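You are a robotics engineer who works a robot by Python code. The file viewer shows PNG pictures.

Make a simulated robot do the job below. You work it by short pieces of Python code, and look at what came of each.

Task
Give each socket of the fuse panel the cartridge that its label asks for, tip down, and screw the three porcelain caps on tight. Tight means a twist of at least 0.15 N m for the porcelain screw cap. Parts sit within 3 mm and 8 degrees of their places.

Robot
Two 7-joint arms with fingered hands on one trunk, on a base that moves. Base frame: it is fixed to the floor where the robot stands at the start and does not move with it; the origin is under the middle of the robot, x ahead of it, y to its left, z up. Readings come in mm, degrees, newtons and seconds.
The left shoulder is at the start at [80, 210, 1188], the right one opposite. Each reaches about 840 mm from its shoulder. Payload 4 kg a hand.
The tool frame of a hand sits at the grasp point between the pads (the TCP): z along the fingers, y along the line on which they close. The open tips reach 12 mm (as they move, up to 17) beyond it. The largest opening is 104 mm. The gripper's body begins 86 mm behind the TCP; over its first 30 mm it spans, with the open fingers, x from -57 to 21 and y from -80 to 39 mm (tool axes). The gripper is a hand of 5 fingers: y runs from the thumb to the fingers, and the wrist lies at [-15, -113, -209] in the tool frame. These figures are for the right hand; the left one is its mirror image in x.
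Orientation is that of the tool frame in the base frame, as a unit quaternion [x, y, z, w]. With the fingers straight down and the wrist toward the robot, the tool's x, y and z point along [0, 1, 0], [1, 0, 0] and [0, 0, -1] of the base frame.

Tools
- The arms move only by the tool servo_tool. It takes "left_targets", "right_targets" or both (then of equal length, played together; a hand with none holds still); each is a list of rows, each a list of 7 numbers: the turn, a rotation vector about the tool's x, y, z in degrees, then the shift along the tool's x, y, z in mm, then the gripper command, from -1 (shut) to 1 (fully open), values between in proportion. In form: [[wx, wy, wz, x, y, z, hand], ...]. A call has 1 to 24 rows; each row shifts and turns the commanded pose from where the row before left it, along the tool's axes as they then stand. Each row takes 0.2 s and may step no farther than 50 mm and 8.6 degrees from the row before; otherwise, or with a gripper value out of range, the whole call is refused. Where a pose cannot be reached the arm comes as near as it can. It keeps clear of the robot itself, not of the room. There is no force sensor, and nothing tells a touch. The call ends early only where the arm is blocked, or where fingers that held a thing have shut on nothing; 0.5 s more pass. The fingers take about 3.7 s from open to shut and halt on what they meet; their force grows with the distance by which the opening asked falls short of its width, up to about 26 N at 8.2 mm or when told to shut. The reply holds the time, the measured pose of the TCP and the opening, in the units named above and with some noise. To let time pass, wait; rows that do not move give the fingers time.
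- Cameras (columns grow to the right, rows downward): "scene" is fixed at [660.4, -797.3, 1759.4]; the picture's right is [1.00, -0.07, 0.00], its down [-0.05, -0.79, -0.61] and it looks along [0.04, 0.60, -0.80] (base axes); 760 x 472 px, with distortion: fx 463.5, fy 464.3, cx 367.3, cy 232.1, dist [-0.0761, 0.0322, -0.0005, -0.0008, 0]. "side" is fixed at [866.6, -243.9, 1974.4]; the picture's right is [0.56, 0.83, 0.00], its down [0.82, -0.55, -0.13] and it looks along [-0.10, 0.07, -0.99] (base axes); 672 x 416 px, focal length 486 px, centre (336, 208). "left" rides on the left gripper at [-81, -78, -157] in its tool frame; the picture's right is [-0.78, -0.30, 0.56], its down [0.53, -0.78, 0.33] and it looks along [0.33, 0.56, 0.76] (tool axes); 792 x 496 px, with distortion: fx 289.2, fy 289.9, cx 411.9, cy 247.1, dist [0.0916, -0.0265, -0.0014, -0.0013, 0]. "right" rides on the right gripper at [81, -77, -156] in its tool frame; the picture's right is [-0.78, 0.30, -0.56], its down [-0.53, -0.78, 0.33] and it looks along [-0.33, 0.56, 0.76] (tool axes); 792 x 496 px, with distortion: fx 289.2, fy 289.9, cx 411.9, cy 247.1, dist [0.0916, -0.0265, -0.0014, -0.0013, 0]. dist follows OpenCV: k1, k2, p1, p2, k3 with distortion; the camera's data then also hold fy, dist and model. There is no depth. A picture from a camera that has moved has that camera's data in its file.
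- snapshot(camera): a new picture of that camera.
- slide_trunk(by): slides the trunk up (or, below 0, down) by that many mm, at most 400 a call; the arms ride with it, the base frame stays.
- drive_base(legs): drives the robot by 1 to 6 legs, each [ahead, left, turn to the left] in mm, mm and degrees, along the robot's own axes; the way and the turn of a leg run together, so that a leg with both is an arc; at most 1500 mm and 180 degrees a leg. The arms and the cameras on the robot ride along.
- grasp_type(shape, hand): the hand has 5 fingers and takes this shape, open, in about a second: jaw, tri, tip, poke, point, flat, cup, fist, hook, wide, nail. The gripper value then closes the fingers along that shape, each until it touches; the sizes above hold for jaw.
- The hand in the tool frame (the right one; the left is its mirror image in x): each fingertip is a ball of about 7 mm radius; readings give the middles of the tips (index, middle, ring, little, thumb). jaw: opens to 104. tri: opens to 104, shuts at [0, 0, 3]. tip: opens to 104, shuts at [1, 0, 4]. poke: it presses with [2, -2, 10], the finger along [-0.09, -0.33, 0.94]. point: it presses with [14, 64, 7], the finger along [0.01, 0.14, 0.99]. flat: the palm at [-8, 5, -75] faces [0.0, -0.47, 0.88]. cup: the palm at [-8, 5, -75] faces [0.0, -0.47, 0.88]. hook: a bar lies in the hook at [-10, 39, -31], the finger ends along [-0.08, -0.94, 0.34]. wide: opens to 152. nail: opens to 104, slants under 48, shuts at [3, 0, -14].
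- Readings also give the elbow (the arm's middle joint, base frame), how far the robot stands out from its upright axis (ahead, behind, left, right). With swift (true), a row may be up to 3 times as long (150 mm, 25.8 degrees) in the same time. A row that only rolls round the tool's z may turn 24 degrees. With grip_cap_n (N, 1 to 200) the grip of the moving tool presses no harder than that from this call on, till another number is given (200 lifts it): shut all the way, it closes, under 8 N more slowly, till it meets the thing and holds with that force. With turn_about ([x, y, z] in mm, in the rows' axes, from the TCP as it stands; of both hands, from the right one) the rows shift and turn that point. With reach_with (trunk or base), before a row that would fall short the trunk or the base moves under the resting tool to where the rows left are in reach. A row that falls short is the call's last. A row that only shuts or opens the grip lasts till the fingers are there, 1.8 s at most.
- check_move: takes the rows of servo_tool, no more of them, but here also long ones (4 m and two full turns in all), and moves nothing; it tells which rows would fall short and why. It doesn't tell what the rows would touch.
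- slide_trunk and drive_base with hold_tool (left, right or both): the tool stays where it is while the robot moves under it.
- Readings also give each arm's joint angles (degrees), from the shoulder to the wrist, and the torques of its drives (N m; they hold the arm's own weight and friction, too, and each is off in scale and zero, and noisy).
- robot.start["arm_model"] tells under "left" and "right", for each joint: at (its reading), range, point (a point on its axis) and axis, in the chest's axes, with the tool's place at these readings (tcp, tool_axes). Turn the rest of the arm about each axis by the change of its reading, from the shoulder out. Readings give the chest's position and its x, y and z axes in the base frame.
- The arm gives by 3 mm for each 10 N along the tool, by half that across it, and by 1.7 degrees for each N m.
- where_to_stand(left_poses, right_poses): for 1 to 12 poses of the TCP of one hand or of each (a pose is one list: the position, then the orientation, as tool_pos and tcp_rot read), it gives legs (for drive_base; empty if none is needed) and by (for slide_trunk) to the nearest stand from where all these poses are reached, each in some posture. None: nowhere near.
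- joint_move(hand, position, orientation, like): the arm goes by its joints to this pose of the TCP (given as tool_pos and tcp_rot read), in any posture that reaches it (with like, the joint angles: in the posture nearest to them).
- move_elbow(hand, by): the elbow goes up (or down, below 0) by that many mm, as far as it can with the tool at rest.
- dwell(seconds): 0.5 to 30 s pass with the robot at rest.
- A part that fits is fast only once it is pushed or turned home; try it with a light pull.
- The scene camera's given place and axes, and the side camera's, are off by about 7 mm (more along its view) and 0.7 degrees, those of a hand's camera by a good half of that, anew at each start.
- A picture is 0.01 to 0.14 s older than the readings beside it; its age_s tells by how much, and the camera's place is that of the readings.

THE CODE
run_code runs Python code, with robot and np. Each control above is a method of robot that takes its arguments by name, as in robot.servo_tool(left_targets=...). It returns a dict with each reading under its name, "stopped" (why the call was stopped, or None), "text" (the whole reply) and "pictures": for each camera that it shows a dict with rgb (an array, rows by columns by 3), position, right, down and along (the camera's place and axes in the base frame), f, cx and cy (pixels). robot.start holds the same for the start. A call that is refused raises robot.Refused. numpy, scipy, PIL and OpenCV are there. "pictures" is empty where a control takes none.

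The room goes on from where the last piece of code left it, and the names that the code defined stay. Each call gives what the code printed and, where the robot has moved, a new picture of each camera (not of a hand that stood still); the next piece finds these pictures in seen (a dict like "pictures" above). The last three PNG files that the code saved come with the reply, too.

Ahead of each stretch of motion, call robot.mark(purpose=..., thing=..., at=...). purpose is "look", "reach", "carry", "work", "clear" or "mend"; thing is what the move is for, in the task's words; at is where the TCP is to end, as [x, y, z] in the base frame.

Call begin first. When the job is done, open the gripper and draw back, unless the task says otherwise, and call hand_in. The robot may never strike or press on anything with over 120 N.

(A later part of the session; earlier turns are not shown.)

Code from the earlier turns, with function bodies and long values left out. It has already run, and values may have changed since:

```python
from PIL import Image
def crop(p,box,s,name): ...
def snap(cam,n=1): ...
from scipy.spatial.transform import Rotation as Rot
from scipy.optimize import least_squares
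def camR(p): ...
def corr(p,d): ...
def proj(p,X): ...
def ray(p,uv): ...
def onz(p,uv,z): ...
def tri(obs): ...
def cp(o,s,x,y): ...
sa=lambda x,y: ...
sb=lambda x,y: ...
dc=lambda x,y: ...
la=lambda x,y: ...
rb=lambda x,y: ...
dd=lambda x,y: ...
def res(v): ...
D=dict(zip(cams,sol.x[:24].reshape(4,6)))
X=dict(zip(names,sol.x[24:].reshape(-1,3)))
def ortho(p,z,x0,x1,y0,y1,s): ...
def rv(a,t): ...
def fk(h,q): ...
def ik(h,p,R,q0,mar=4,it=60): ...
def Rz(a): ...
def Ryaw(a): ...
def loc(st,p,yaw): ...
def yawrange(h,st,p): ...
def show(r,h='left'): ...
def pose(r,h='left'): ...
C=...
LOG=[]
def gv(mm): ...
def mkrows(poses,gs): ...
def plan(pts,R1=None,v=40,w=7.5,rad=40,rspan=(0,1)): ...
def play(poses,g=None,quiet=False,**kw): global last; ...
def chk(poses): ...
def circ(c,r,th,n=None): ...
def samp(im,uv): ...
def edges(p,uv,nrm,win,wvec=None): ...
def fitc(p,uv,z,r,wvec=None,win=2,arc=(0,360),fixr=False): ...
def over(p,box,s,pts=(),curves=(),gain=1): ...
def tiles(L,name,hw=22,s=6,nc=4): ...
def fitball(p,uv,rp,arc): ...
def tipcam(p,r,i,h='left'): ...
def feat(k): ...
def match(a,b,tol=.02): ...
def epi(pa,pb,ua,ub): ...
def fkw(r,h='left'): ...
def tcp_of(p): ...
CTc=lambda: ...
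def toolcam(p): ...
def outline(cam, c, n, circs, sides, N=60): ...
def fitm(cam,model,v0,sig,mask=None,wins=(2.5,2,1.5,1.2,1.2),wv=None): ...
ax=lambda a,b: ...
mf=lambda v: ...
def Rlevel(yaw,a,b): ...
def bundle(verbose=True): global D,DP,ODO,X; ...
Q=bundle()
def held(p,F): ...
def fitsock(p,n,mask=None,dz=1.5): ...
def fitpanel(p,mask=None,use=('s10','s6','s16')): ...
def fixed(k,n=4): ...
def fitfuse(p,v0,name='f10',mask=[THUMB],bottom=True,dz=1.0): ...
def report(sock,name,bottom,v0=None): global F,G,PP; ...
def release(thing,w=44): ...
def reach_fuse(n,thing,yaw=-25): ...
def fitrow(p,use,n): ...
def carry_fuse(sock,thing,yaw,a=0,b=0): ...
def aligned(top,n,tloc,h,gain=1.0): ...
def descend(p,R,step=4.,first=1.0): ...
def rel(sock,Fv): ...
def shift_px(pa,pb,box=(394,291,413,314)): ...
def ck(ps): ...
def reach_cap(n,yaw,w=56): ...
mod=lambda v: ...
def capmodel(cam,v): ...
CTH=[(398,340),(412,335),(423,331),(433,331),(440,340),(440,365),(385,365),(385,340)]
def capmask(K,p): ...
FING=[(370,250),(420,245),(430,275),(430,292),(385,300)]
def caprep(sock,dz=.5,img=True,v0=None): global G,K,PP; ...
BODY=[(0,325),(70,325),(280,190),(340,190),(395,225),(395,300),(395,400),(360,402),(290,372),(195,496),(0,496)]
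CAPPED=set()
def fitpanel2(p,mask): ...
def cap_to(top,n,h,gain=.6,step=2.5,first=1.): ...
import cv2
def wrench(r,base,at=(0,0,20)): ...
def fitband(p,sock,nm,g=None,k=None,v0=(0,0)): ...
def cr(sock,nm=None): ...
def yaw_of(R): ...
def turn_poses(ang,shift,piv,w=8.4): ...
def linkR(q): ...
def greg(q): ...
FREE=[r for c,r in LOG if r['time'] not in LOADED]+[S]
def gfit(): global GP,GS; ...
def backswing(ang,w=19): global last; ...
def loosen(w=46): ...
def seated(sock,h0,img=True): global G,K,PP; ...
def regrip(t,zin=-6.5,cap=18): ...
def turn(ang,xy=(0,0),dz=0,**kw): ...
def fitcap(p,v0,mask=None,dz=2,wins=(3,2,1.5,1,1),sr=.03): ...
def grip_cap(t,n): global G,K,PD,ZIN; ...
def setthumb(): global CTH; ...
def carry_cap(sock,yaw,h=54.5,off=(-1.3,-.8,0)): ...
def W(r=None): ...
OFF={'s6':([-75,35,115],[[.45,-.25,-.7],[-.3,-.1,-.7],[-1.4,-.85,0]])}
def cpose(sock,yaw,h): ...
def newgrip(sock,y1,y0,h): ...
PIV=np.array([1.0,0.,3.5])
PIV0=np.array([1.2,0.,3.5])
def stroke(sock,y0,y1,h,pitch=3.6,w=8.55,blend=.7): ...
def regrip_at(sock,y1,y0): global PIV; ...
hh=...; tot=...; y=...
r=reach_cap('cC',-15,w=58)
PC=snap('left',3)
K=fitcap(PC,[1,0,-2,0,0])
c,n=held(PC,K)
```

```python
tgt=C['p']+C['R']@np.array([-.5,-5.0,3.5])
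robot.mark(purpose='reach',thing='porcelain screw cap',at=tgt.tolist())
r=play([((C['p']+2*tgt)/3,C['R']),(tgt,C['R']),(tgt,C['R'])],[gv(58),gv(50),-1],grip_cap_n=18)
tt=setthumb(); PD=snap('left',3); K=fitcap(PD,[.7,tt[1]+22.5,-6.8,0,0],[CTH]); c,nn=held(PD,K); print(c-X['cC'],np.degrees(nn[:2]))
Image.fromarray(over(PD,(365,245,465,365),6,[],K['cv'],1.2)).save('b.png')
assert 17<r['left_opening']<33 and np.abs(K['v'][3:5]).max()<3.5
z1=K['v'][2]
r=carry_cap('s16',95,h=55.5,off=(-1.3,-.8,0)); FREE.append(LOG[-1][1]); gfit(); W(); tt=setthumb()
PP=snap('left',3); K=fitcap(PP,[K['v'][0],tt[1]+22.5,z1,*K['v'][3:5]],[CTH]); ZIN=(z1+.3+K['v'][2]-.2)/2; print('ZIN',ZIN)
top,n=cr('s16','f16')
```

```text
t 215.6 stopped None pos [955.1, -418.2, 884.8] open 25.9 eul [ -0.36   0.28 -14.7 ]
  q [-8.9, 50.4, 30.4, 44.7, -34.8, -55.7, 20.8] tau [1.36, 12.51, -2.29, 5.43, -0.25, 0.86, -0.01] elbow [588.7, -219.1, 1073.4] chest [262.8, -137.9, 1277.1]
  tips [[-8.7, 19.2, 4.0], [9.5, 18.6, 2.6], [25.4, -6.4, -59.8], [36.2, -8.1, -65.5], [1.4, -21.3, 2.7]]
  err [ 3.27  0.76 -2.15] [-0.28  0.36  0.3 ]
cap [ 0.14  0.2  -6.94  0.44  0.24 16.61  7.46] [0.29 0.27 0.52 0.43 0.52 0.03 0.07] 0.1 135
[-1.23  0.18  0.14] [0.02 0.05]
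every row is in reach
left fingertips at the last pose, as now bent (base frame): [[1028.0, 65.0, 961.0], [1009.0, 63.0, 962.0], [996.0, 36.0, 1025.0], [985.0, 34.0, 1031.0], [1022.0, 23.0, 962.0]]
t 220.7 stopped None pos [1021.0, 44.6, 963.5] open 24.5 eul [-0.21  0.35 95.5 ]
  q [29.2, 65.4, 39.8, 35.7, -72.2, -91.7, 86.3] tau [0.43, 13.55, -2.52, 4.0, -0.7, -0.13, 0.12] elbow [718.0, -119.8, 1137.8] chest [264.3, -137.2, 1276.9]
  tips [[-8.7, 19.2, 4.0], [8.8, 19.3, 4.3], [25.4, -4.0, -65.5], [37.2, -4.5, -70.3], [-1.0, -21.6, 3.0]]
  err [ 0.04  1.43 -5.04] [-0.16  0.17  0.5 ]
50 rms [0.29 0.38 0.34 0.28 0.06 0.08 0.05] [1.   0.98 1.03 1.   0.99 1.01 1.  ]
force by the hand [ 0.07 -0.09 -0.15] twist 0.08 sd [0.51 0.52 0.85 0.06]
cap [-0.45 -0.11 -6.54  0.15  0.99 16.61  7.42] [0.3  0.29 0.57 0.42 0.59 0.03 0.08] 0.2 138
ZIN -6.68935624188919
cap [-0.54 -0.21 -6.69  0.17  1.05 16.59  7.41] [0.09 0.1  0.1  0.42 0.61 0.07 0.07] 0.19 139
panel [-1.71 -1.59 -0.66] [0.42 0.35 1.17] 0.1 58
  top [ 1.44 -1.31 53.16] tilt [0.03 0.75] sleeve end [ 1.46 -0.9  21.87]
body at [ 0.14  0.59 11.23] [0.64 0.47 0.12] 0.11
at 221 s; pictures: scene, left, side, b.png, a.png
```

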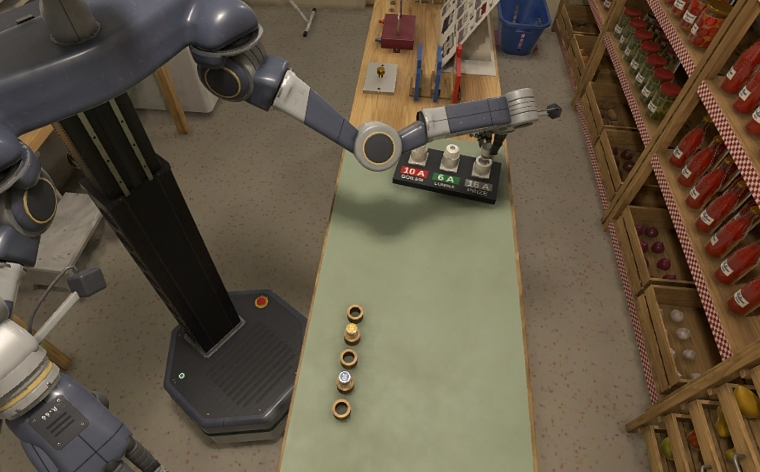

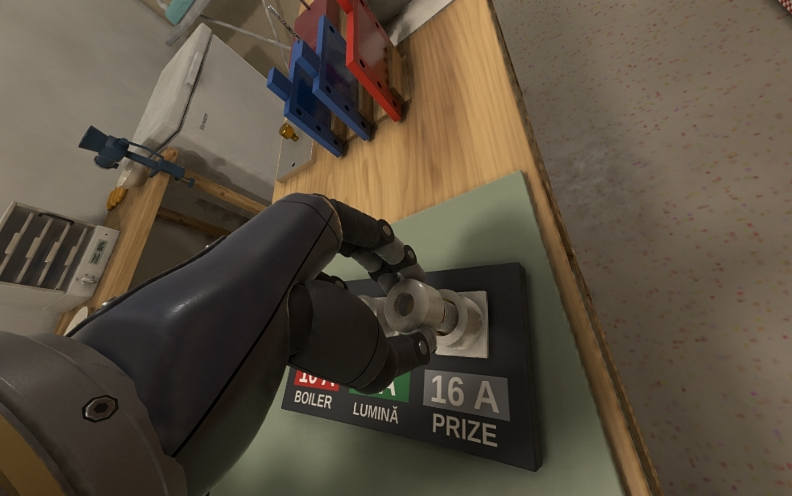

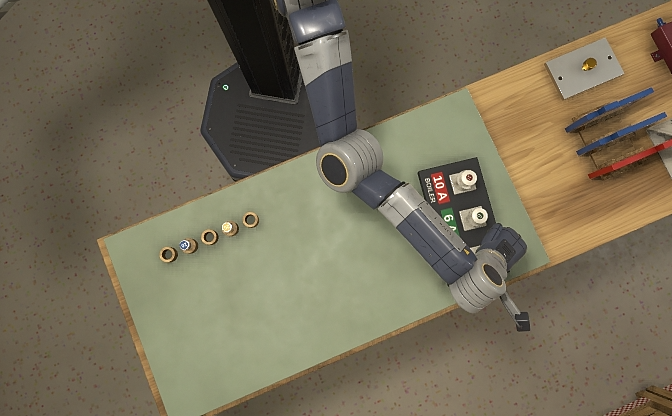

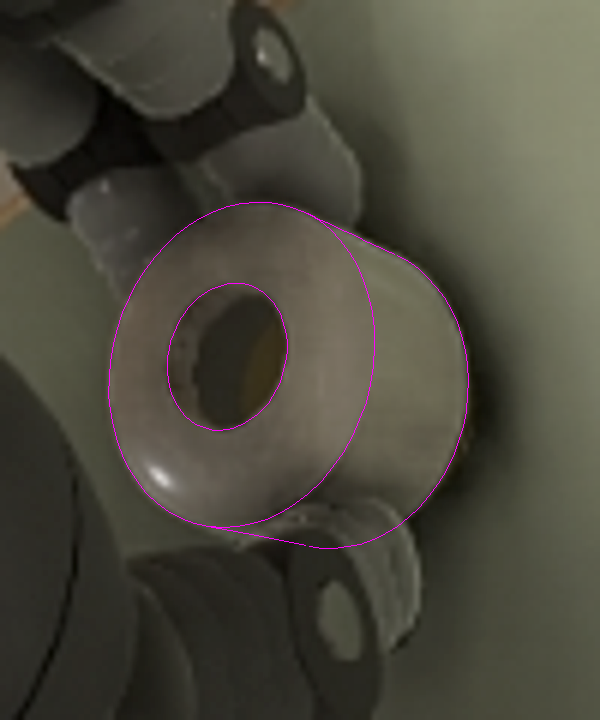

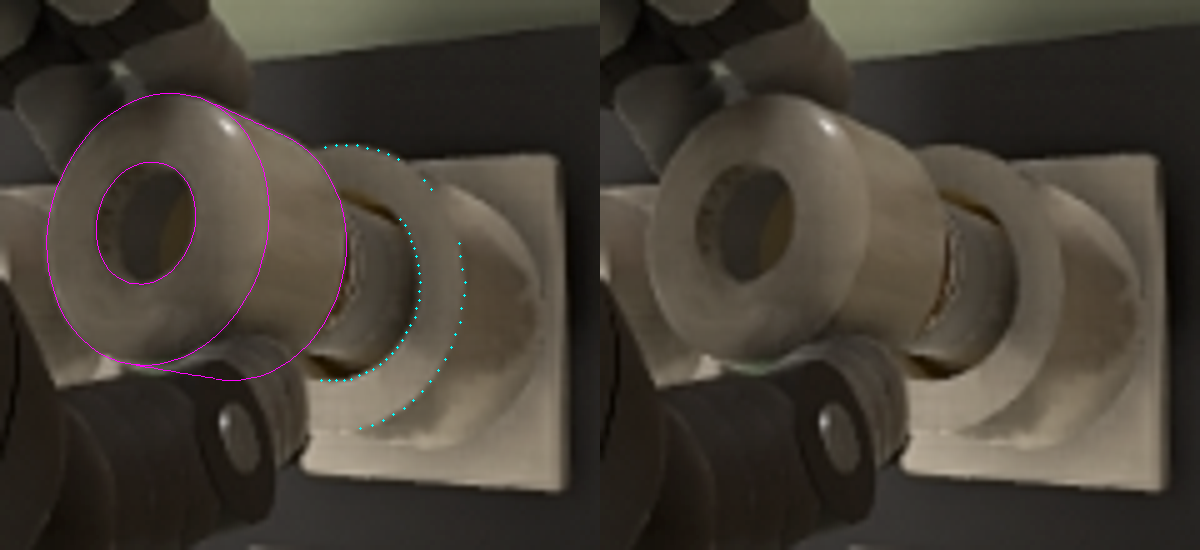

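```python
REF=Q['L6']; ZL=881.3
PTS=onz(REF,[(540,358),(536,318),(575,360),(570,315),(530,254),(527,225),(561,245),(557,217),(525,178),(522,150),(550,168),(546,143)],ZL)
def labelobs(p,g,mask):
    q=corr(p,D['left']); q=dict(q); q['position']=q['position']-g; out=[]
    for P_ in PTS:
        cs=proj(q,[P_+[a,b,0] for a in(-13,13) for b in(-10,10)]+[P_])
        if (cs<3).any() or (cs[:,0]>789).any() or (cs[:,1]>493).any(): continue
        if any(cv2.pointPolygonTest(np.array(m_,np.float32),(float(x),float(y)),False)>=0 for m_ in mask for x,y in cs): continue
        A=cv2.cvtColor(ortho(REF,ZL,P_[0]-12,P_[0]+12,P_[1]-9,P_[1]+9,8),cv2.COLOR_RGB2GRAY); B=cv2.cvtColor(ortho(q,ZL,P_[0]-15,P_[0]+15,P_[1]-12,P_[1]+12,8),cv2.COLOR_RGB2GRAY)
        _,mx,_,l=cv2.minMaxLoc(cv2.matchTemplate(B,A,cv2.TM_CCOEFF_NORMED)); d=np.array([-(l[1]-24)/8,-(l[0]-24)/8,0])
        if mx>.8: out.append((P_,proj(q,P_+d)[0],d))
    return out
_fp2=fitpanel2
def fitpanel3(p,mask,verbose=False):
    G=_fp2(p,mask); ob=labelobs(p,G['v'],mask)
    if verbose: print([(o[0][:2].round().tolist(),o[2][:2].tolist()) for o in ob])
    if len(ob)<3 or G['sd'][2]<.5: return G
    q=corr(p,D['left']); s0=X['s16']; u0=proj(q,s0+G['v'])[0]; P_=np.array([o[0] for o in ob]); U=np.array([o[1] for o in ob])
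    def rs(v):
        R=Rot.from_rotvec(np.radians(v[3:6])).as_matrix()
        return np.r_[((proj(q,(P_+v[6:9]-s0)@R.T+s0+v[:3])-U)/.2).ravel(),(proj(q,s0+v[:3])[0]-u0)/.08,(v[2]-G['v'][2])/G['sd'][2],(v[2]+.6)/.8,v[3:6]/.15,v[6:9]/.25]
    s=least_squares(rs,np.r_[G['v'],np.zeros(6)]); print('  with labels',s.x[:6],np.sqrt(np.diag(np.linalg.inv(s.jac.T@s.jac)))[:3],len(ob)); G['v']=s.x[:3]; return G
fitpanel3(PP,[CTH,FING,capmask(K,PP),BODY],True)
fitpanel2=fitpanel3
top,n=cr('s16','f16')
```

```text
panel [-1.71 -1.59 -0.66] [0.42 0.35 1.17] 0.1 58
[([821.0, 37.0], [-1.375, 0.25]), ([932.0, -4.0], [-1.125, 0.25]), ([988.0, 1.0], [-1.0, 0.25]), ([1023.0, -10.0], [-1.0, 0.125]), ([983.0, -21.0], [-1.125, 0.125]), ([1014.0, -31.0], [-1.0, 0.125])]
  with labels [-1.85 -1.5  -0.89 -0.09  0.13 -0.04] [0.19 0.14 0.41] 6
cap [-0.53 -0.19 -6.69  0.14  0.95 16.6   7.43] [0.09 0.1  0.1  0.43 0.62 0.07 0.07] 0.17 137
panel [-1.7  -1.6  -0.62] [0.42 0.35 1.17] 0.1 58
  with labels [-1.85 -1.51 -0.87 -0.08  0.14 -0.04] [0.19 0.14 0.41] 6
  top [ 1.58 -1.38 53.38] tilt [0.08 0.65] sleeve end [ 1.62 -1.02 22.08]
body at [ 0.18  0.58 11.24] [0.65 0.48 0.12] 0.11
at 221 s; pictures: a.png
```

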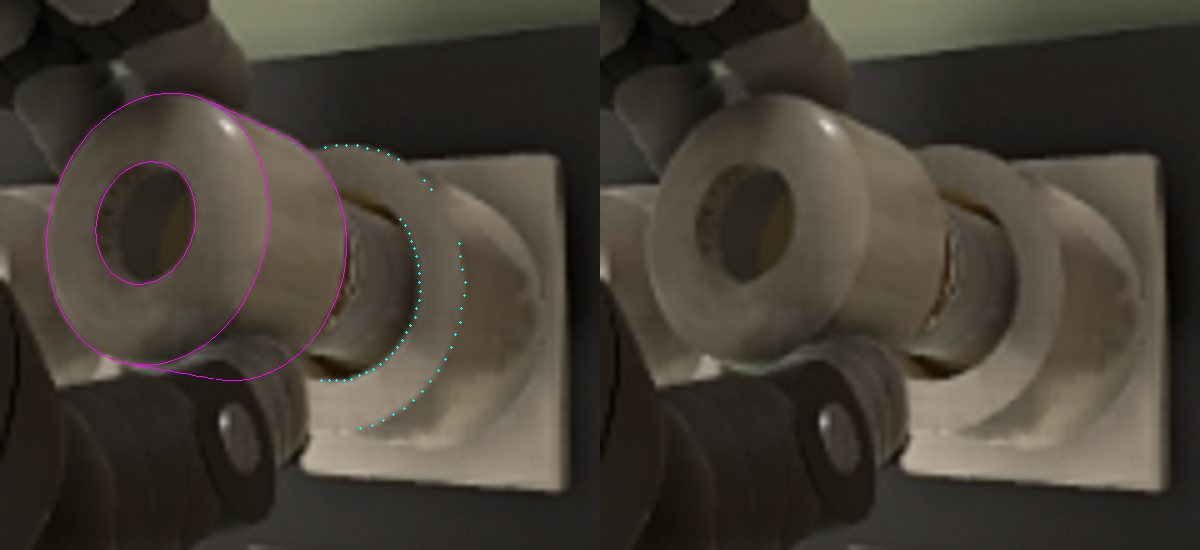

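```python
ZL=882.1; PTS=onz(REF,[(540,358),(536,318),(575,360),(570,315),(530,254),(527,225),(561,245),(557,217),(525,178),(522,150),(550,168),(546,143)],ZL)
top,n=cr('s16'); head=np.array([.5,.4])
r=cap_to(top-[*head,0]-[.3,0,0],n,50.2,gain=.5,step=1.2,first=1)
top,n=cr('s16','f16'); e=(top+31.3*n)[:2]-head; print('off',e)
```

```text
cap [-0.54 -0.19 -6.69  0.15  0.98 16.59  7.42] [0.09 0.1  0.1  0.42 0.6  0.07 0.07] 0.17 137
panel [-1.69 -1.61 -0.6 ] [0.42 0.35 1.17] 0.1 58
  with labels [-1.59 -1.67 -0.38  0.01  0.02 -0.  ] [0.19 0.14 0.41] 6
  top [ 1.32 -1.21 52.89] tilt [0.06 0.68] sleeve end [ 1.35 -0.84 21.59]
t 221.6 stopped None pos [1019.9, 46.6, 962.0] open 24.4 eul [-0.19  0.81 95.61]
  q [29.4, 65.2, 40.0, 35.8, -71.9, -91.4, 86.0] tau [0.94, 13.5, -3.69, 4.23, -0.69, 0.01, 0.12] elbow [721.3, -114.8, 1139.1] chest [264.4, -137.2, 1276.9]
  tips [[-8.7, 18.2, 4.0], [8.8, 19.3, 4.3], [25.4, -4.0, -65.5], [37.2, -4.5, -70.3], [1.0, -21.7, 3.2]]
  err [-0.52  2.01 -3.85] [-0.28  0.12  0.61]
cap [ 0.13 -0.08 -6.69 -0.36  0.87 16.56  7.42] [0.1  0.1  0.1  0.43 0.57 0.07 0.07] 0.11 134
panel [-1.65 -1.13 -1.51] [0.44 0.35 1.22] 0.1 61
  with labels [-1.4  -1.31 -0.95  0.01  0.01 -0.1 ] [0.19 0.14 0.41] 6
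  top [-0.24  0.85 50.23] tilt [0.48 0.04] sleeve end [ 0.02  0.87 18.93]
body at [ 0.29  0.49 11.2 ] [0.59 0.45 0.11] 0.1
off [-0.48  0.47]
at 222 s; pictures: scene, side, a.png
```

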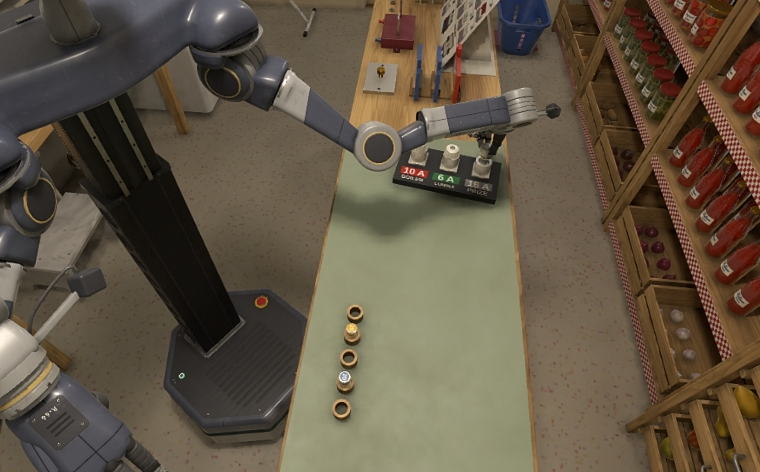

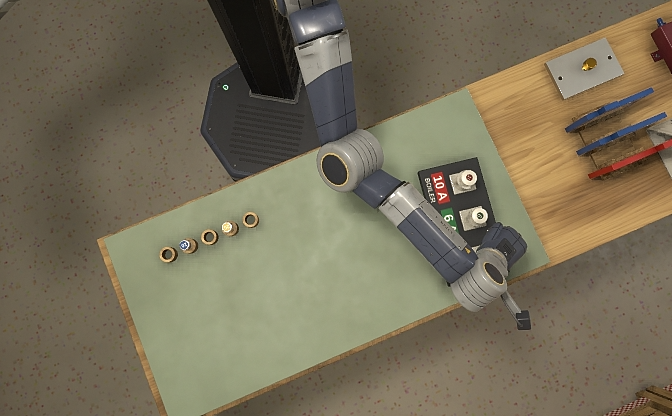

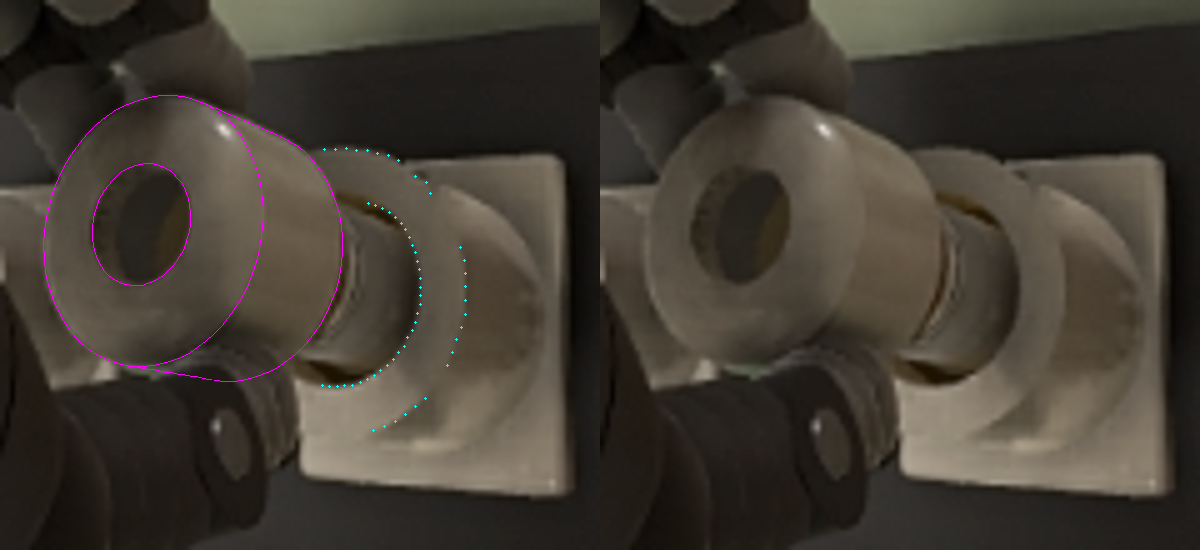

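```python
r=play([(C['p']+[.3,-.3,-.4],C['R']),(C['p']+[.3,-.3,-.8],C['R'])],quiet=True); setthumb()
top,n=cr('s16','f16'); e=(top+31.3*n)[:2]-head; print('off',e)
if np.linalg.norm(e)<.55:
    r=play(descend(C['p']+[*(-e*.4),-3.8],C['R'],step=1.3,first=.8),quiet=True); f=W()
    top,n=cr('s16','f16')
```

```text
cap [-0.19 -0.22 -6.69 -0.45  0.98 16.57  7.4 ] [0.09 0.09 0.1  0.43 0.56 0.07 0.07] 0.11 136
panel [-1.66 -1.21 -1.45] [0.45 0.35 1.24] 0.11 59
  with labels [-1.42 -1.38 -0.93  0.01 -0.   -0.1 ] [0.19 0.14 0.41] 6
  top [ 0.12  0.71 50.21] tilt [0.55 0.16] sleeve end [ 0.42  0.8  18.91]
body at [ 0.38  0.33 11.19] [0.59 0.44 0.11] 0.1
off [-0.08  0.4 ]
force by the hand [ 0.22 -0.58  1.  ] twist 0.06 sd [0.51 0.52 0.86 0.06]
cap [-0.19 -0.21 -6.69 -0.49  0.79 16.59  7.42] [0.09 0.09 0.1  0.42 0.54 0.07 0.07] 0.1 137
panel [-2.33 -0.61 -0.93] [0.46 0.38 1.26] 0.1 51
  with labels [-2.2  -0.7  -0.64  0.01  0.01 -0.02] [0.19 0.14 0.4 ] 7
  top [ 0.63  0.15 45.92] tilt [0.58 0.02] sleeve end [ 0.94  0.16 14.62]
body at [ 0.25  0.51 11.13] [0.39 0.27 0.12] 0.1
at 223 s; pictures: scene, left, side, a.png
```

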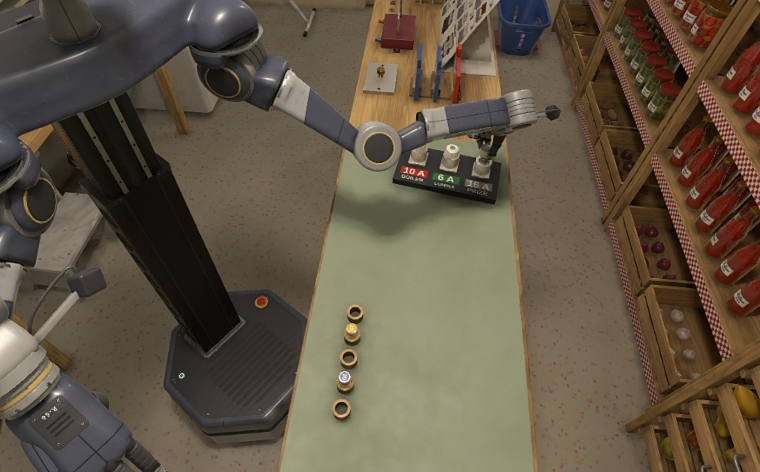

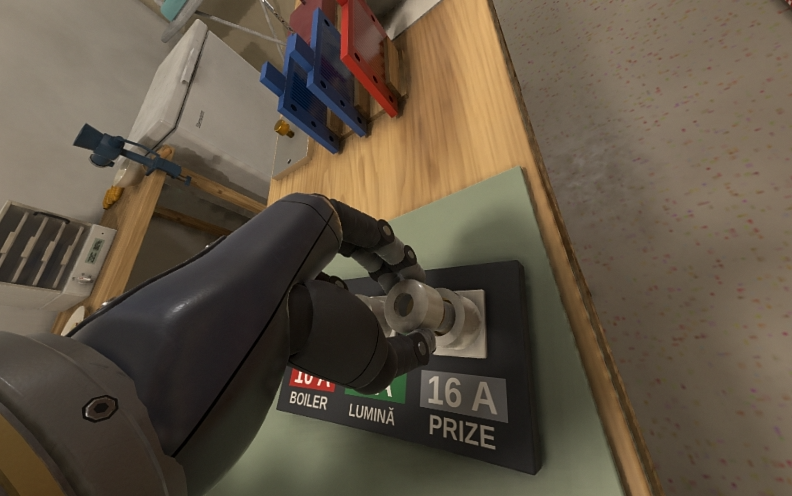

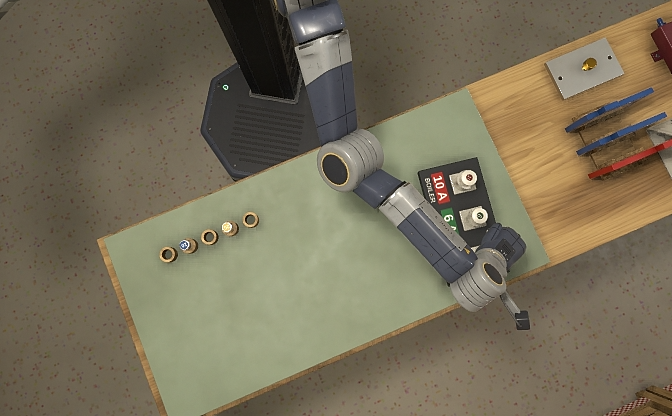

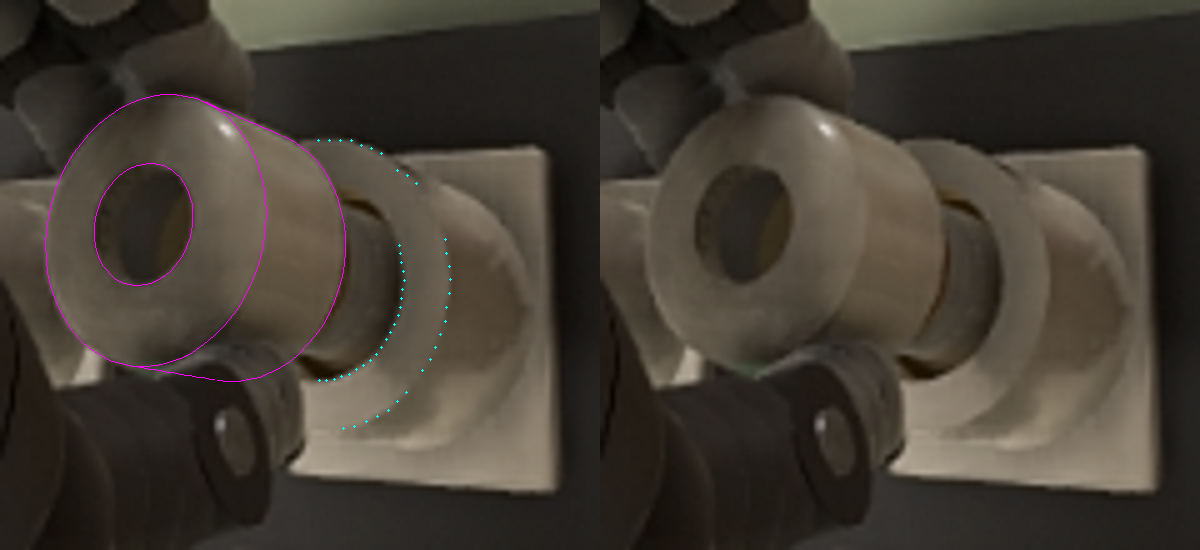

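```python
p0=C['p'].copy()
r=play([(p0+[-.6,-.1,-d],C['R']) for d in (2,5.5,9,12.2,14.8,16.5)],quiet=True); setthumb()
h,t=seated('s16',31.9); PIV=np.array([t[0],t[1],3.5]); f=W(); print('centre',C['p']+C['R']@PIV-X['s16'])
assert abs(h-31.9)<.8 and -8<f[2]<-1 and np.linalg.norm(f[:2])<4
assert ck(turn_poses(-155,[1.5,.4,-3],PIV)).startswith('every row')
robot.mark(purpose='work',thing='porcelain screw cap',at=[1022,44,937])
f=turn(70,(.7,.2),-1.3); setthumb(); h,t=seated('s16',31.3); print('centre',C['p']+C['R']@PIV-X['s16'])
assert np.linalg.norm(f[:3])<9
f=turn(85,np.array([.4,0])-f[:2]/5,0); setthumb(); h,t=seated('s16',30.4); print('centre',C['p']+C['R']@PIV-X['s16'])
```

```text
panel [-1.33 -0.92  0.02] [0.68 0.77 1.87] 0.1 11
  with labels [-1.7  -0.64 -0.75  0.04 -0.07 -0.06] [0.2  0.14 0.39] 7
seated [ 0.03  0.05 31.91  0.11  0.09 16.66] 0.1 140 top in tool [-0.63 -0.58 -6.79]
force by the hand [-1.16  1.31 -3.53] twist 0.1 sd [0.51 0.52 0.86 0.06]
centre [-1.19 -0.7  21.28]
yaw 25 lag 0.42 open 24.5 [[-8.7, 18.2, 4.0], [8.1, 18.4, 3.2], [-0.8, -23.0, 2.8]] q [25.8, 46.5, 44.8, 70.2, -31.5, -68.0, 0.4]
force by the hand [ 2.52  0.72 -4.18] twist -0.11 sd [0.89 0.43 1.1  0.06]
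panel [-0.79  0.18 -1.02] [0.09 0.18 0.36] 0.1 49
seated [-0.03  0.01 31.08  0.09 -0.13 16.66] 0.19 146 top in tool [-0.76 -0.58 -6.83]
centre [-0.49 -0.5  19.26]
yaw -60 lag 0.6 open 23.9 [[-8.7, 18.2, 4.0], [8.7, 17.7, 4.6], [-0.4, -21.9, 2.8]] q [54.3, 62.8, 34.4, 33.9, 6.7, -90.8, -87.4]
force by the hand [ 2.41  0.83 -4.8 ] twist -0.11 sd [0.55 0.45 0.84 0.06]
panel [-0.27 -0.61 -1.33] [0.09 0.1  0.29] 0.11 45
seated [-0.01 -0.08 30.27 -0.11 -0.11 16.61] 0.1 150 top in tool [-0.48  0.01 -6.49]
centre [-0.6  -0.65 18.38]
at 230 s; pictures: scene, left, side, a.png
```

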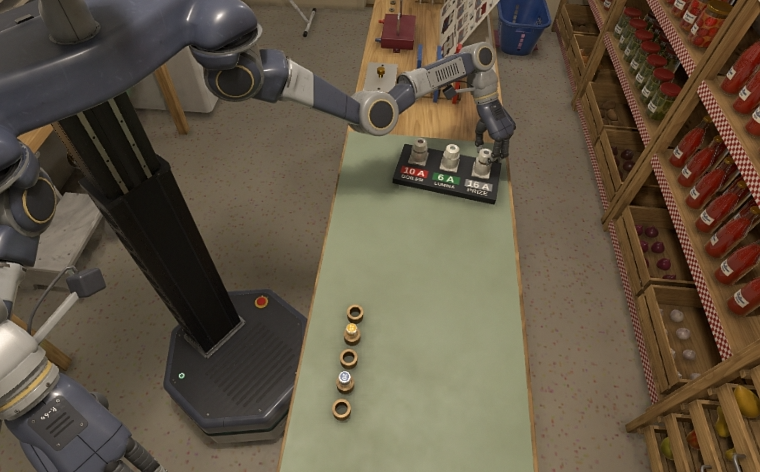

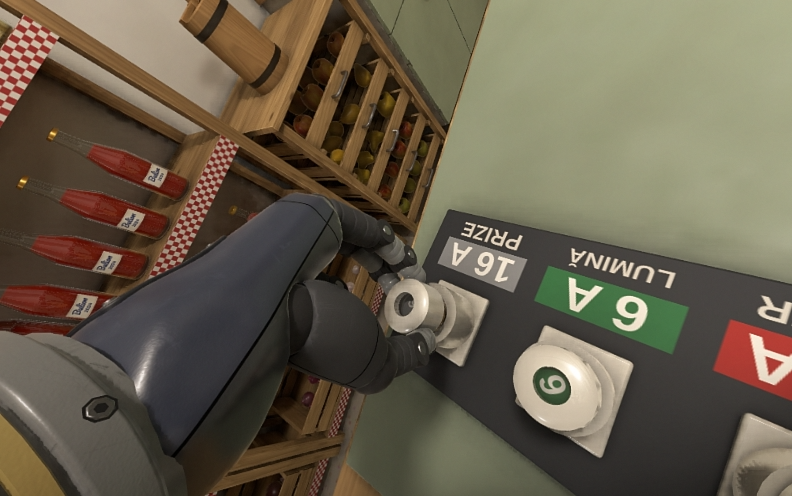

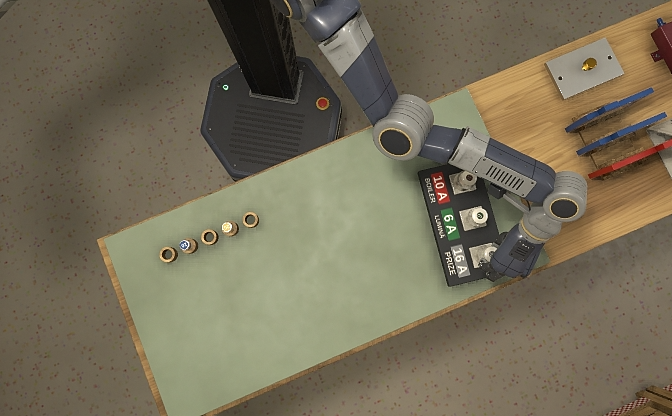

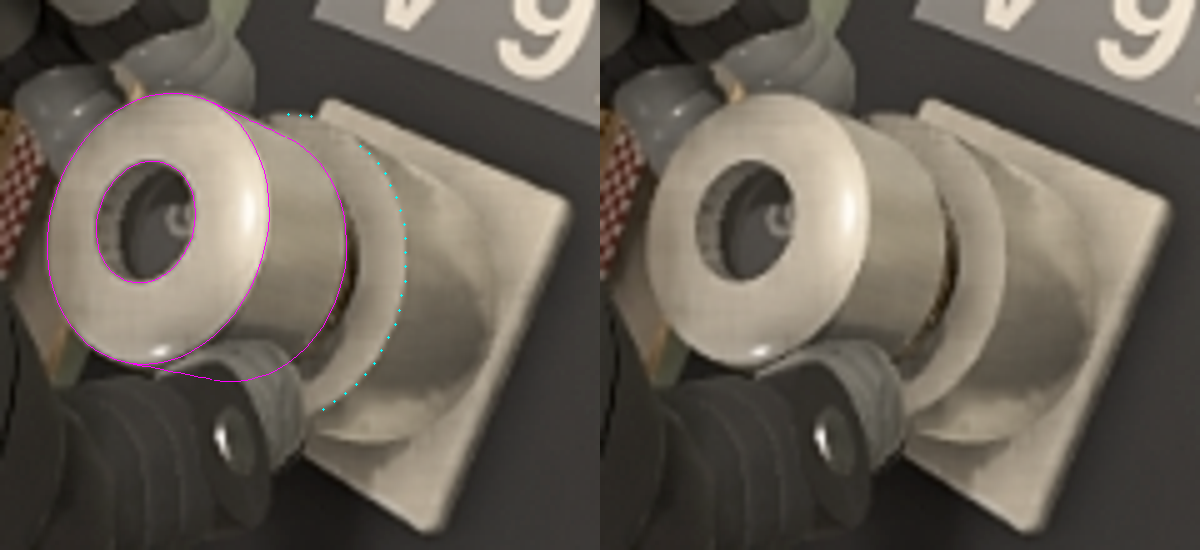

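```python
OFF['s16']=([-60,25,100],[[-.9,-1.0,1.4],[-1.0,-.65,1.5],[-1.2,-1.0,2.2]])
PIV0=np.array([.8,0,3.5]); hh=30.35; tot=155
for i in range(2):
    regrip_at('s16',-60,100)
    f=stroke('s16',100,-60,hh); hh-=1.6; tot+=160; print('total',tot)
    if f[3]<-.19 or np.linalg.norm(f[:3])>9: break
setthumb(); h,t=seated('s16',hh)
```

```text
t 234.5 stopped None pos [1021.8, 46.7, 941.4] open 47.4 eul [  0.22  -0.13 100.33]
  q [32.2, 67.3, 41.0, 25.9, -74.1, -91.2, 95.6] tau [1.29, 13.52, -2.67, 4.22, -0.59, -0.33, 0.07] elbow [728.8, -106.8, 1148.8] chest [264.5, -136.4, 1277.8]
  tips [[-8.8, 31.1, 3.6], [9.1, 30.9, 4.7], [24.9, -6.5, -55.0], [35.8, -9.1, -61.3], [-0.1, -31.2, 2.7]]
  err [-0.13  3.38 -3.53] [0.09 0.24 0.33]
open 25.7 [[-9.0, 18.0, 3.7], [9.6, 18.2, 3.7], [0.5, -21.9, 1.4]]
52 rms [0.29 0.38 0.34 0.28 0.06 0.08 0.05] [1.   0.98 1.04 0.99 0.98 1.01 1.  ]
force by the hand [ 0.68 -0.65 -0.57] twist 0.02 sd [0.5  0.52 0.85 0.06]
panel [-1.13 -2.06 -0.26] [0.77 0.71 1.84] 0.19 18
  with labels [-1.62 -1.76 -1.15  0.05 -0.02 -0.05] [0.25 0.15 0.46] 4
seated [ 0.06  0.1  30.48  0.22  0.03 16.66] 0.2 131 top in tool [ 1.49 -0.63 -7.17]
centre [-1.77 -1.74 22.25]
yaw -60 lag 0.38 open 24.7 [[-8.7, 17.0, 4.0], [9.6, 18.2, 3.7], [0.2, -22.7, 2.4]] q [53.4, 61.8, 36.1, 36.0, 6.1, -91.5, -88.4] chest z 1277.2
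force by the hand [-4.57  0.81 -1.21] twist -0.12 sd [0.56 0.45 0.84 0.06]
total 315
t 245.4 stopped None pos [1020.8, 45.3, 939.2] open 47.6 eul [  0.33  -0.15 100.67]
  q [31.9, 67.6, 42.4, 25.7, -75.5, -91.1, 95.8] tau [0.91, 14.08, -2.24, 3.79, -0.65, -0.3, -0.02] elbow [728.1, -106.0, 1148.7] chest [264.1, -137.5, 1277.6]
  tips [[-8.5, 30.8, 4.3], [9.1, 30.3, 4.1], [25.3, -6.9, -55.0], [35.9, -8.4, -62.1], [-0.1, -30.2, 2.7]]
  err [-1.13  1.98 -4.13] [0.08 0.35 0.67]
open 24.4 [[-8.7, 18.2, 2.7], [9.0, 18.1, 4.8], [0.1, -23.2, 3.5]]
54 rms [0.28 0.37 0.34 0.28 0.06 0.08 0.05] [1.   0.98 1.05 0.99 0.98 1.01 1.  ]
force by the hand [-0.03 -1.08 -0.49] twist -0.02 sd [0.5  0.52 0.86 0.06]
panel [-1.09 -0.28  0.11] [0.79 0.73 1.85] 0.1 12
  with labels [-1.19 -0.23 -0.06 -0.03  0.03 -0.01] [0.26 0.15 0.45] 4
seated [ 0.01  0.01 28.93  0.17  0.1  16.69] 0.19 141 top in tool [ 1.69 -0.62 -6.87]
centre [-1.97 -1.77 20.65]
yaw -60 lag 0.27 open 24.9 [[-9.2, 17.3, 4.4], [9.0, 18.1, 4.8], [0.1, -23.2, 3.5]] q [53.4, 62.0, 36.6, 35.4, 5.6, -91.4, -88.6] chest z 1278.1
force by the hand [-3.1  -0.2  -0.41] twist -0.13 sd [0.56 0.45 0.84 0.06]
total 475
panel [-0.87  0.24 -0.27] [0.12 0.12 0.34] 0.15 38
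seated [ 0.02  0.03 26.97 -0.14 -0.05 16.57] 0.1 137 top in tool [ 1.98 -0.59 -7.13]
at 252 s; pictures: scene, left, side, a.png
```

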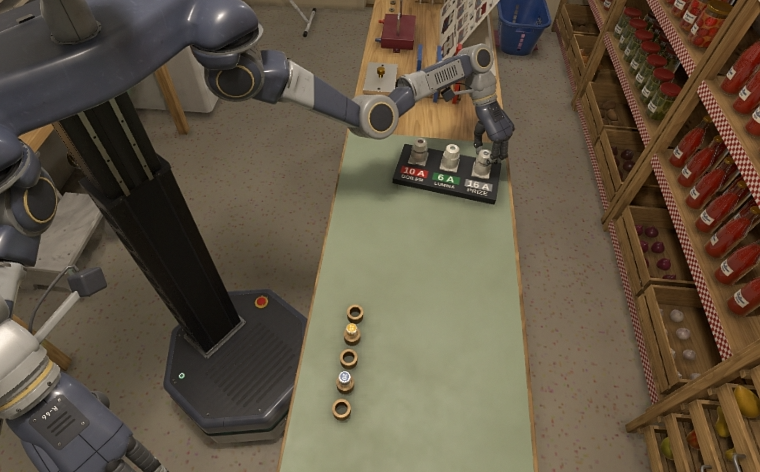

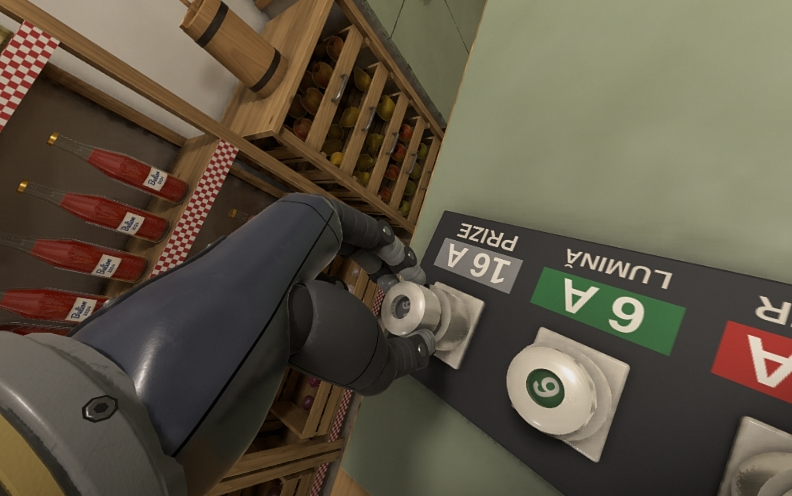

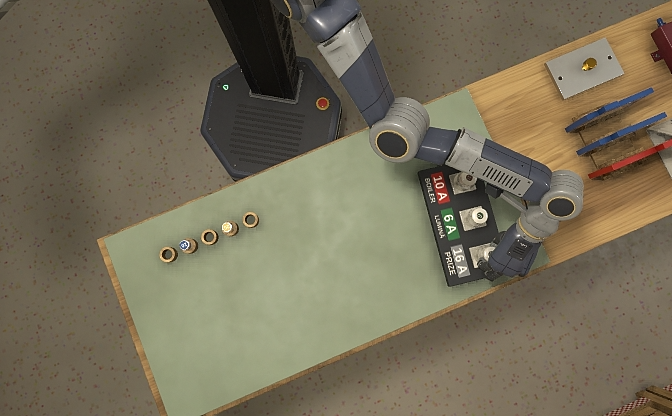

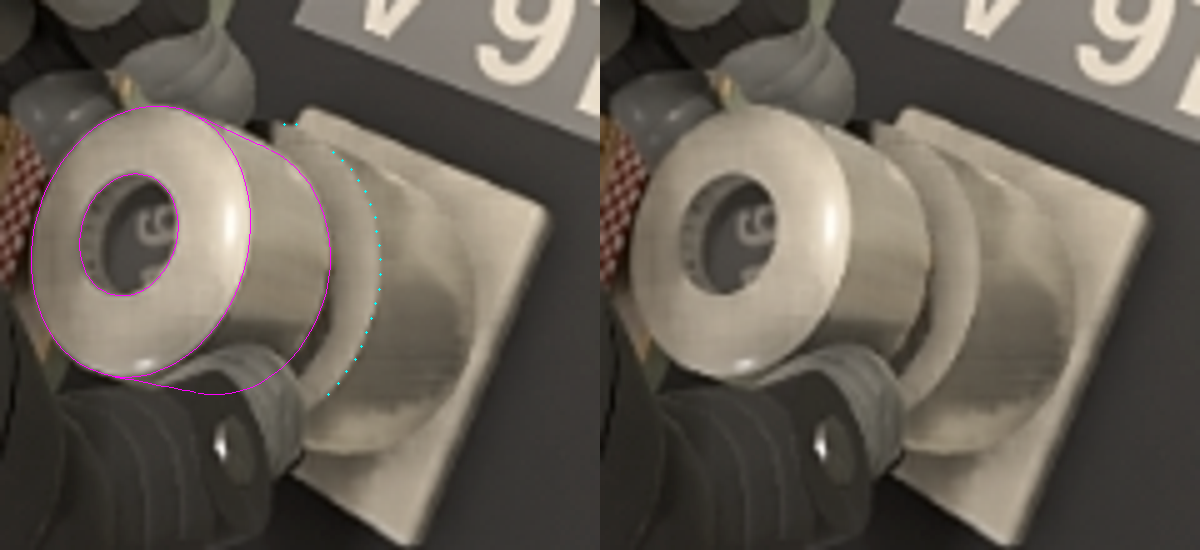

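```python
OFF['s16']=([-60,25,100],[[-.4,-1.2,1.4],[-1.0,-.8,1.5],[-1.8,-1.7,2.2]])
for i in range(2):
    regrip_at('s16',-60,100)
    f=stroke('s16',100,-60,hh); hh-=1.6; tot+=160; print('total',tot)
    if f[3]<-.24 or np.linalg.norm(f[:3])>9: break
setthumb(); h,t=seated('s16',hh)
```

```text
t 256.1 stopped None pos [1021.6, 46.3, 938.9] open 47.1 eul [  0.32  -0.26 100.1 ]
  q [32.1, 67.7, 42.9, 24.9, -76.1, -90.5, 96.1] tau [1.3, 14.14, -3.0, 4.37, -0.6, -0.19, 0.02] elbow [726.8, -109.6, 1151.9] chest [264.6, -137.1, 1278.6]
  tips [[-9.2, 30.2, 3.6], [9.2, 31.1, 4.0], [25.6, -7.5, -55.6], [36.6, -8.0, -61.5], [0.6, -32.3, 3.6]]
  err [-0.83  3.18 -2.83] [0.2  0.36 0.1 ]
open 26.7 [[-8.0, 18.9, 4.3], [8.7, 19.4, 4.3], [-1.3, -22.1, 2.7]]
56 rms [0.29 0.37 0.34 0.29 0.06 0.08 0.05] [1.   0.98 1.05 0.99 0.97 1.01 1.  ]
force by the hand [-0.46  0.28 -0.52] twist 0.05 sd [0.5  0.52 0.86 0.06]
panel [-0.86 -1.21 -0.11] [0.8  0.76 1.85] 0.06 10
  with labels [-1.1  -1.06 -0.55  0.02  0.01 -0.06] [0.25 0.16 0.45] 4
seated [ 0.05  0.07 27.36  0.21  0.1  16.7 ] 0.2 147 top in tool [ 1.23  0.43 -7.01]
centre [-2.3  -1.35 19.05]
yaw -60 lag 0.02 open 26.2 [[-8.0, 18.9, 4.3], [9.7, 19.2, 3.9], [0.1, -21.2, 3.2]] q [53.5, 62.2, 37.1, 34.7, 4.9, -91.0, -89.1] chest z 1278.9
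force by the hand [-0.13  0.56 -1.82] twist -0.02 sd [0.55 0.45 0.84 0.06]
total 635
t 266.8 stopped None pos [1021.5, 46.0, 936.7] open 47.3 eul [  0.33  -0.14 100.21]
  q [32.0, 67.7, 43.7, 24.8, -76.6, -90.2, 96.1] tau [1.24, 13.9, -2.84, 3.33, -0.78, -0.38, 0.11] elbow [727.4, -108.1, 1151.4] chest [263.7, -136.4, 1278.7]
  tips [[-7.2, 30.1, 4.2], [9.6, 31.3, 4.0], [24.9, -6.8, -54.9], [35.8, -7.7, -62.2], [1.4, -31.0, 2.8]]
  err [-0.93  2.88 -3.43] [0.08 0.35 0.21]
open 26.1 [[-9.1, 18.8, 4.1], [10.5, 19.1, 2.8], [0.3, -21.4, 3.0]]
58 rms [0.29 0.36 0.34 0.29 0.06 0.08 0.05] [1.   0.98 1.04 0.99 0.98 1.01 1.  ]
force by the hand [-0.68  0.03  0.12] twist -0.1 sd [0.5  0.52 0.86 0.06]
panel [-0.95 -2.28 -0.24] [1.35 1.16 1.87] 0.22 5
  with labels [-1.23 -2.1  -0.73  0.02  0.03  0.05] [0.25 0.16 0.45] 4
seated [ 0.02  0.04 26.3   0.12  0.05 16.63] 0.18 132 top in tool [ 0.84  0.63 -7.87]
centre [-1.95 -1.08 17.45]
yaw -60 lag -0.45 open 25.2 [[-9.1, 18.8, 4.1], [8.2, 19.5, 3.9], [0.3, -21.4, 3.0]] q [53.3, 62.8, 39.5, 33.9, 2.9, -90.6, -90.4] chest z 1277.5
force by the hand [-2.62  1.4  -1.31] twist -0.04 sd [0.55 0.45 0.84 0.06]
total 795
panel [ 0.23 -1.2  -0.76] [0.11 0.09 0.3 ] 0.11 41
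seated [-0.01 -0.06 23.91 -0.22 -0.08 16.6 ] 0.19 140 top in tool [ 0.46  0.57 -7.39]
at 273 s; pictures: scene, left, side, a.png
```

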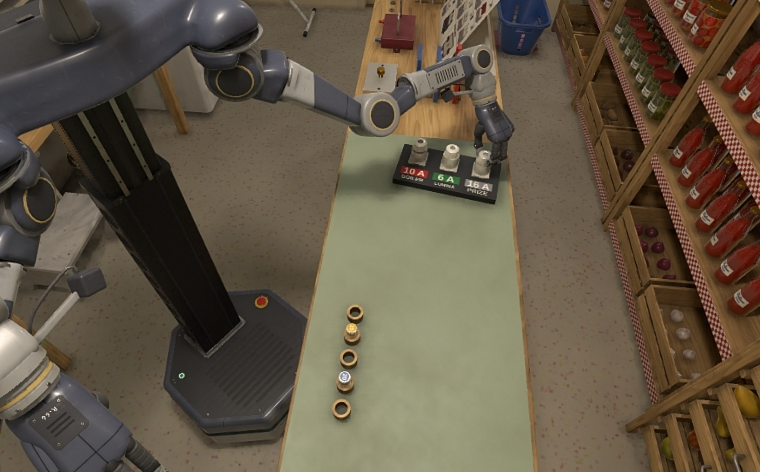

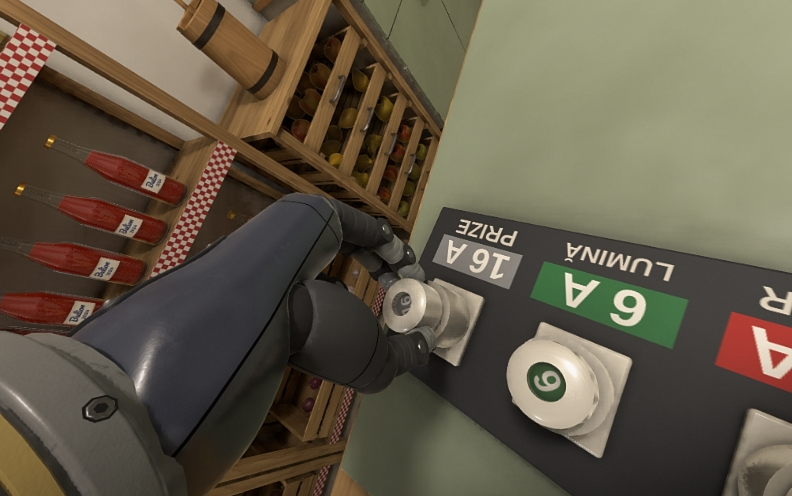

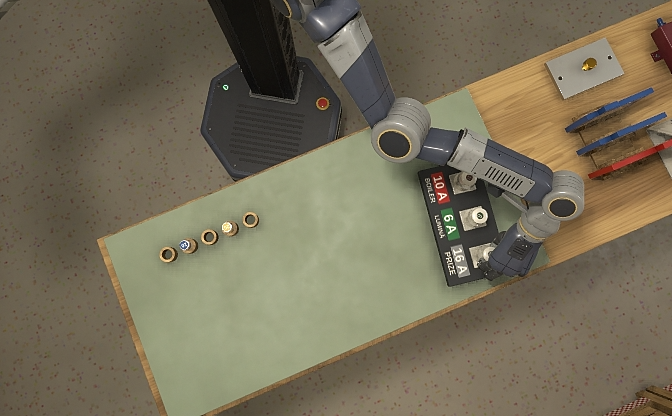

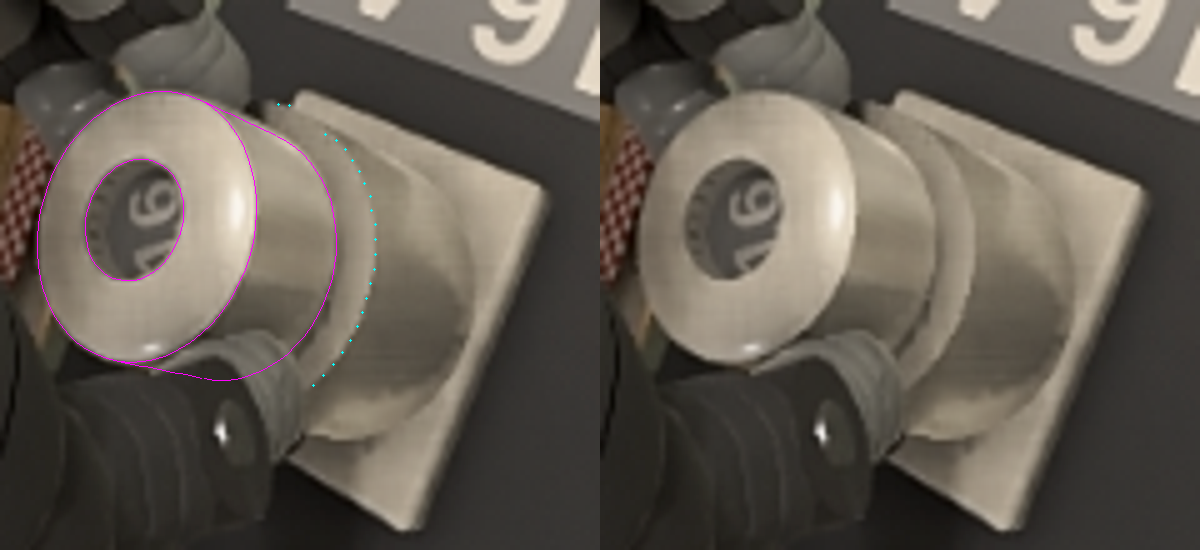

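```python
PIV=PIV0.copy(); f=newgrip('s16',-60,100,hh); setthumb(); h,t=seated('s16',hh)
assert np.linalg.norm(f[:3])<7
if abs(h-hh)<1.2 and np.linalg.norm(t[:2]-PIV[:2])<2: PIV[:2]=t[:2]
y=100
for a in (140,15,10):
    f=stroke('s16',y,y-a,hh,pitch=2.9 if a>50 else 0); hh-=(a*2.9/360 if a>50 else 0); y-=a; tot+=a; print('total',tot)
    if f[3]<-.42 or np.linalg.norm(f[:3])>11: break
setthumb(); h,t=seated('s16',hh)
```

```text
t 277.6 stopped None pos [1022.6, 45.2, 934.7] open 47.4 eul [ 0.46 -0.04 99.76]
  q [32.1, 67.8, 43.9, 24.3, -76.9, -89.9, 96.1] tau [0.96, 14.63, -2.73, 3.9, -0.62, -0.43, 0.1] elbow [726.8, -109.0, 1149.2] chest [263.0, -136.2, 1276.8]
  tips [[-8.8, 30.5, 4.2], [7.8, 30.3, 4.0], [24.8, -7.1, -56.0], [37.4, -8.3, -61.6], [-0.6, -31.7, 3.3]]
  err [ 0.17  2.08 -3.83] [-0.04  0.46 -0.24]
open 26.8 [[-9.3, 19.0, 3.9], [7.9, 18.8, 4.5], [-1.0, -22.4, 2.7]]
60 rms [0.29 0.37 0.34 0.29 0.06 0.08 0.05] [1.   0.98 1.05 0.99 0.98 1.01 1.  ]
force by the hand [ 0.57 -0.5   0.8 ] twist 0.04 sd [0.5  0.52 0.86 0.06]
panel [-1.05 -1.18 -0.01] [1.17 1.14 1.86] 0.07 6
  with labels [-1.22 -1.07 -0.31 -0.01  0.07 -0.07] [0.26 0.16 0.44] 4
seated [ 0.02  0.04 24.65  0.11  0.06 16.66] 0.1 136 top in tool [ 1.43 -0.12 -7.99]
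yaw -40 lag 0.41 open 25.0 [[-9.3, 19.0, 3.9], [9.8, 18.0, 2.8], [-4.3, -20.8, 1.8]] q [45.0, 55.4, 44.2, 51.2, 0.4, -85.5, -73.5] chest z 1277.7
force by the hand [-3.81 -1.23  1.59] twist -0.29 sd [0.67 0.42 0.93 0.06]
total 935
yaw -55 lag 1.0 open 25.4 [[-7.7, 20.1, 3.8], [9.9, 17.3, 2.1], [-5.4, -21.0, 2.3]] q [50.9, 60.2, 41.4, 39.8, 2.5, -89.4, -85.7] chest z 1278.1
force by the hand [-5.49 -1.47  0.76] twist -0.63 sd [0.59 0.44 0.87 0.06]
total 950
panel [-0.44  0.01 -0.57] [0.18 0.16 0.43] 0.17 27
seated [ 0.   -0.02 22.61 -0.04 -0.05 16.59] 0.15 132 top in tool [-1.18  0.77 -8.12]
at 284 s; pictures: scene, left, side, a.png
```

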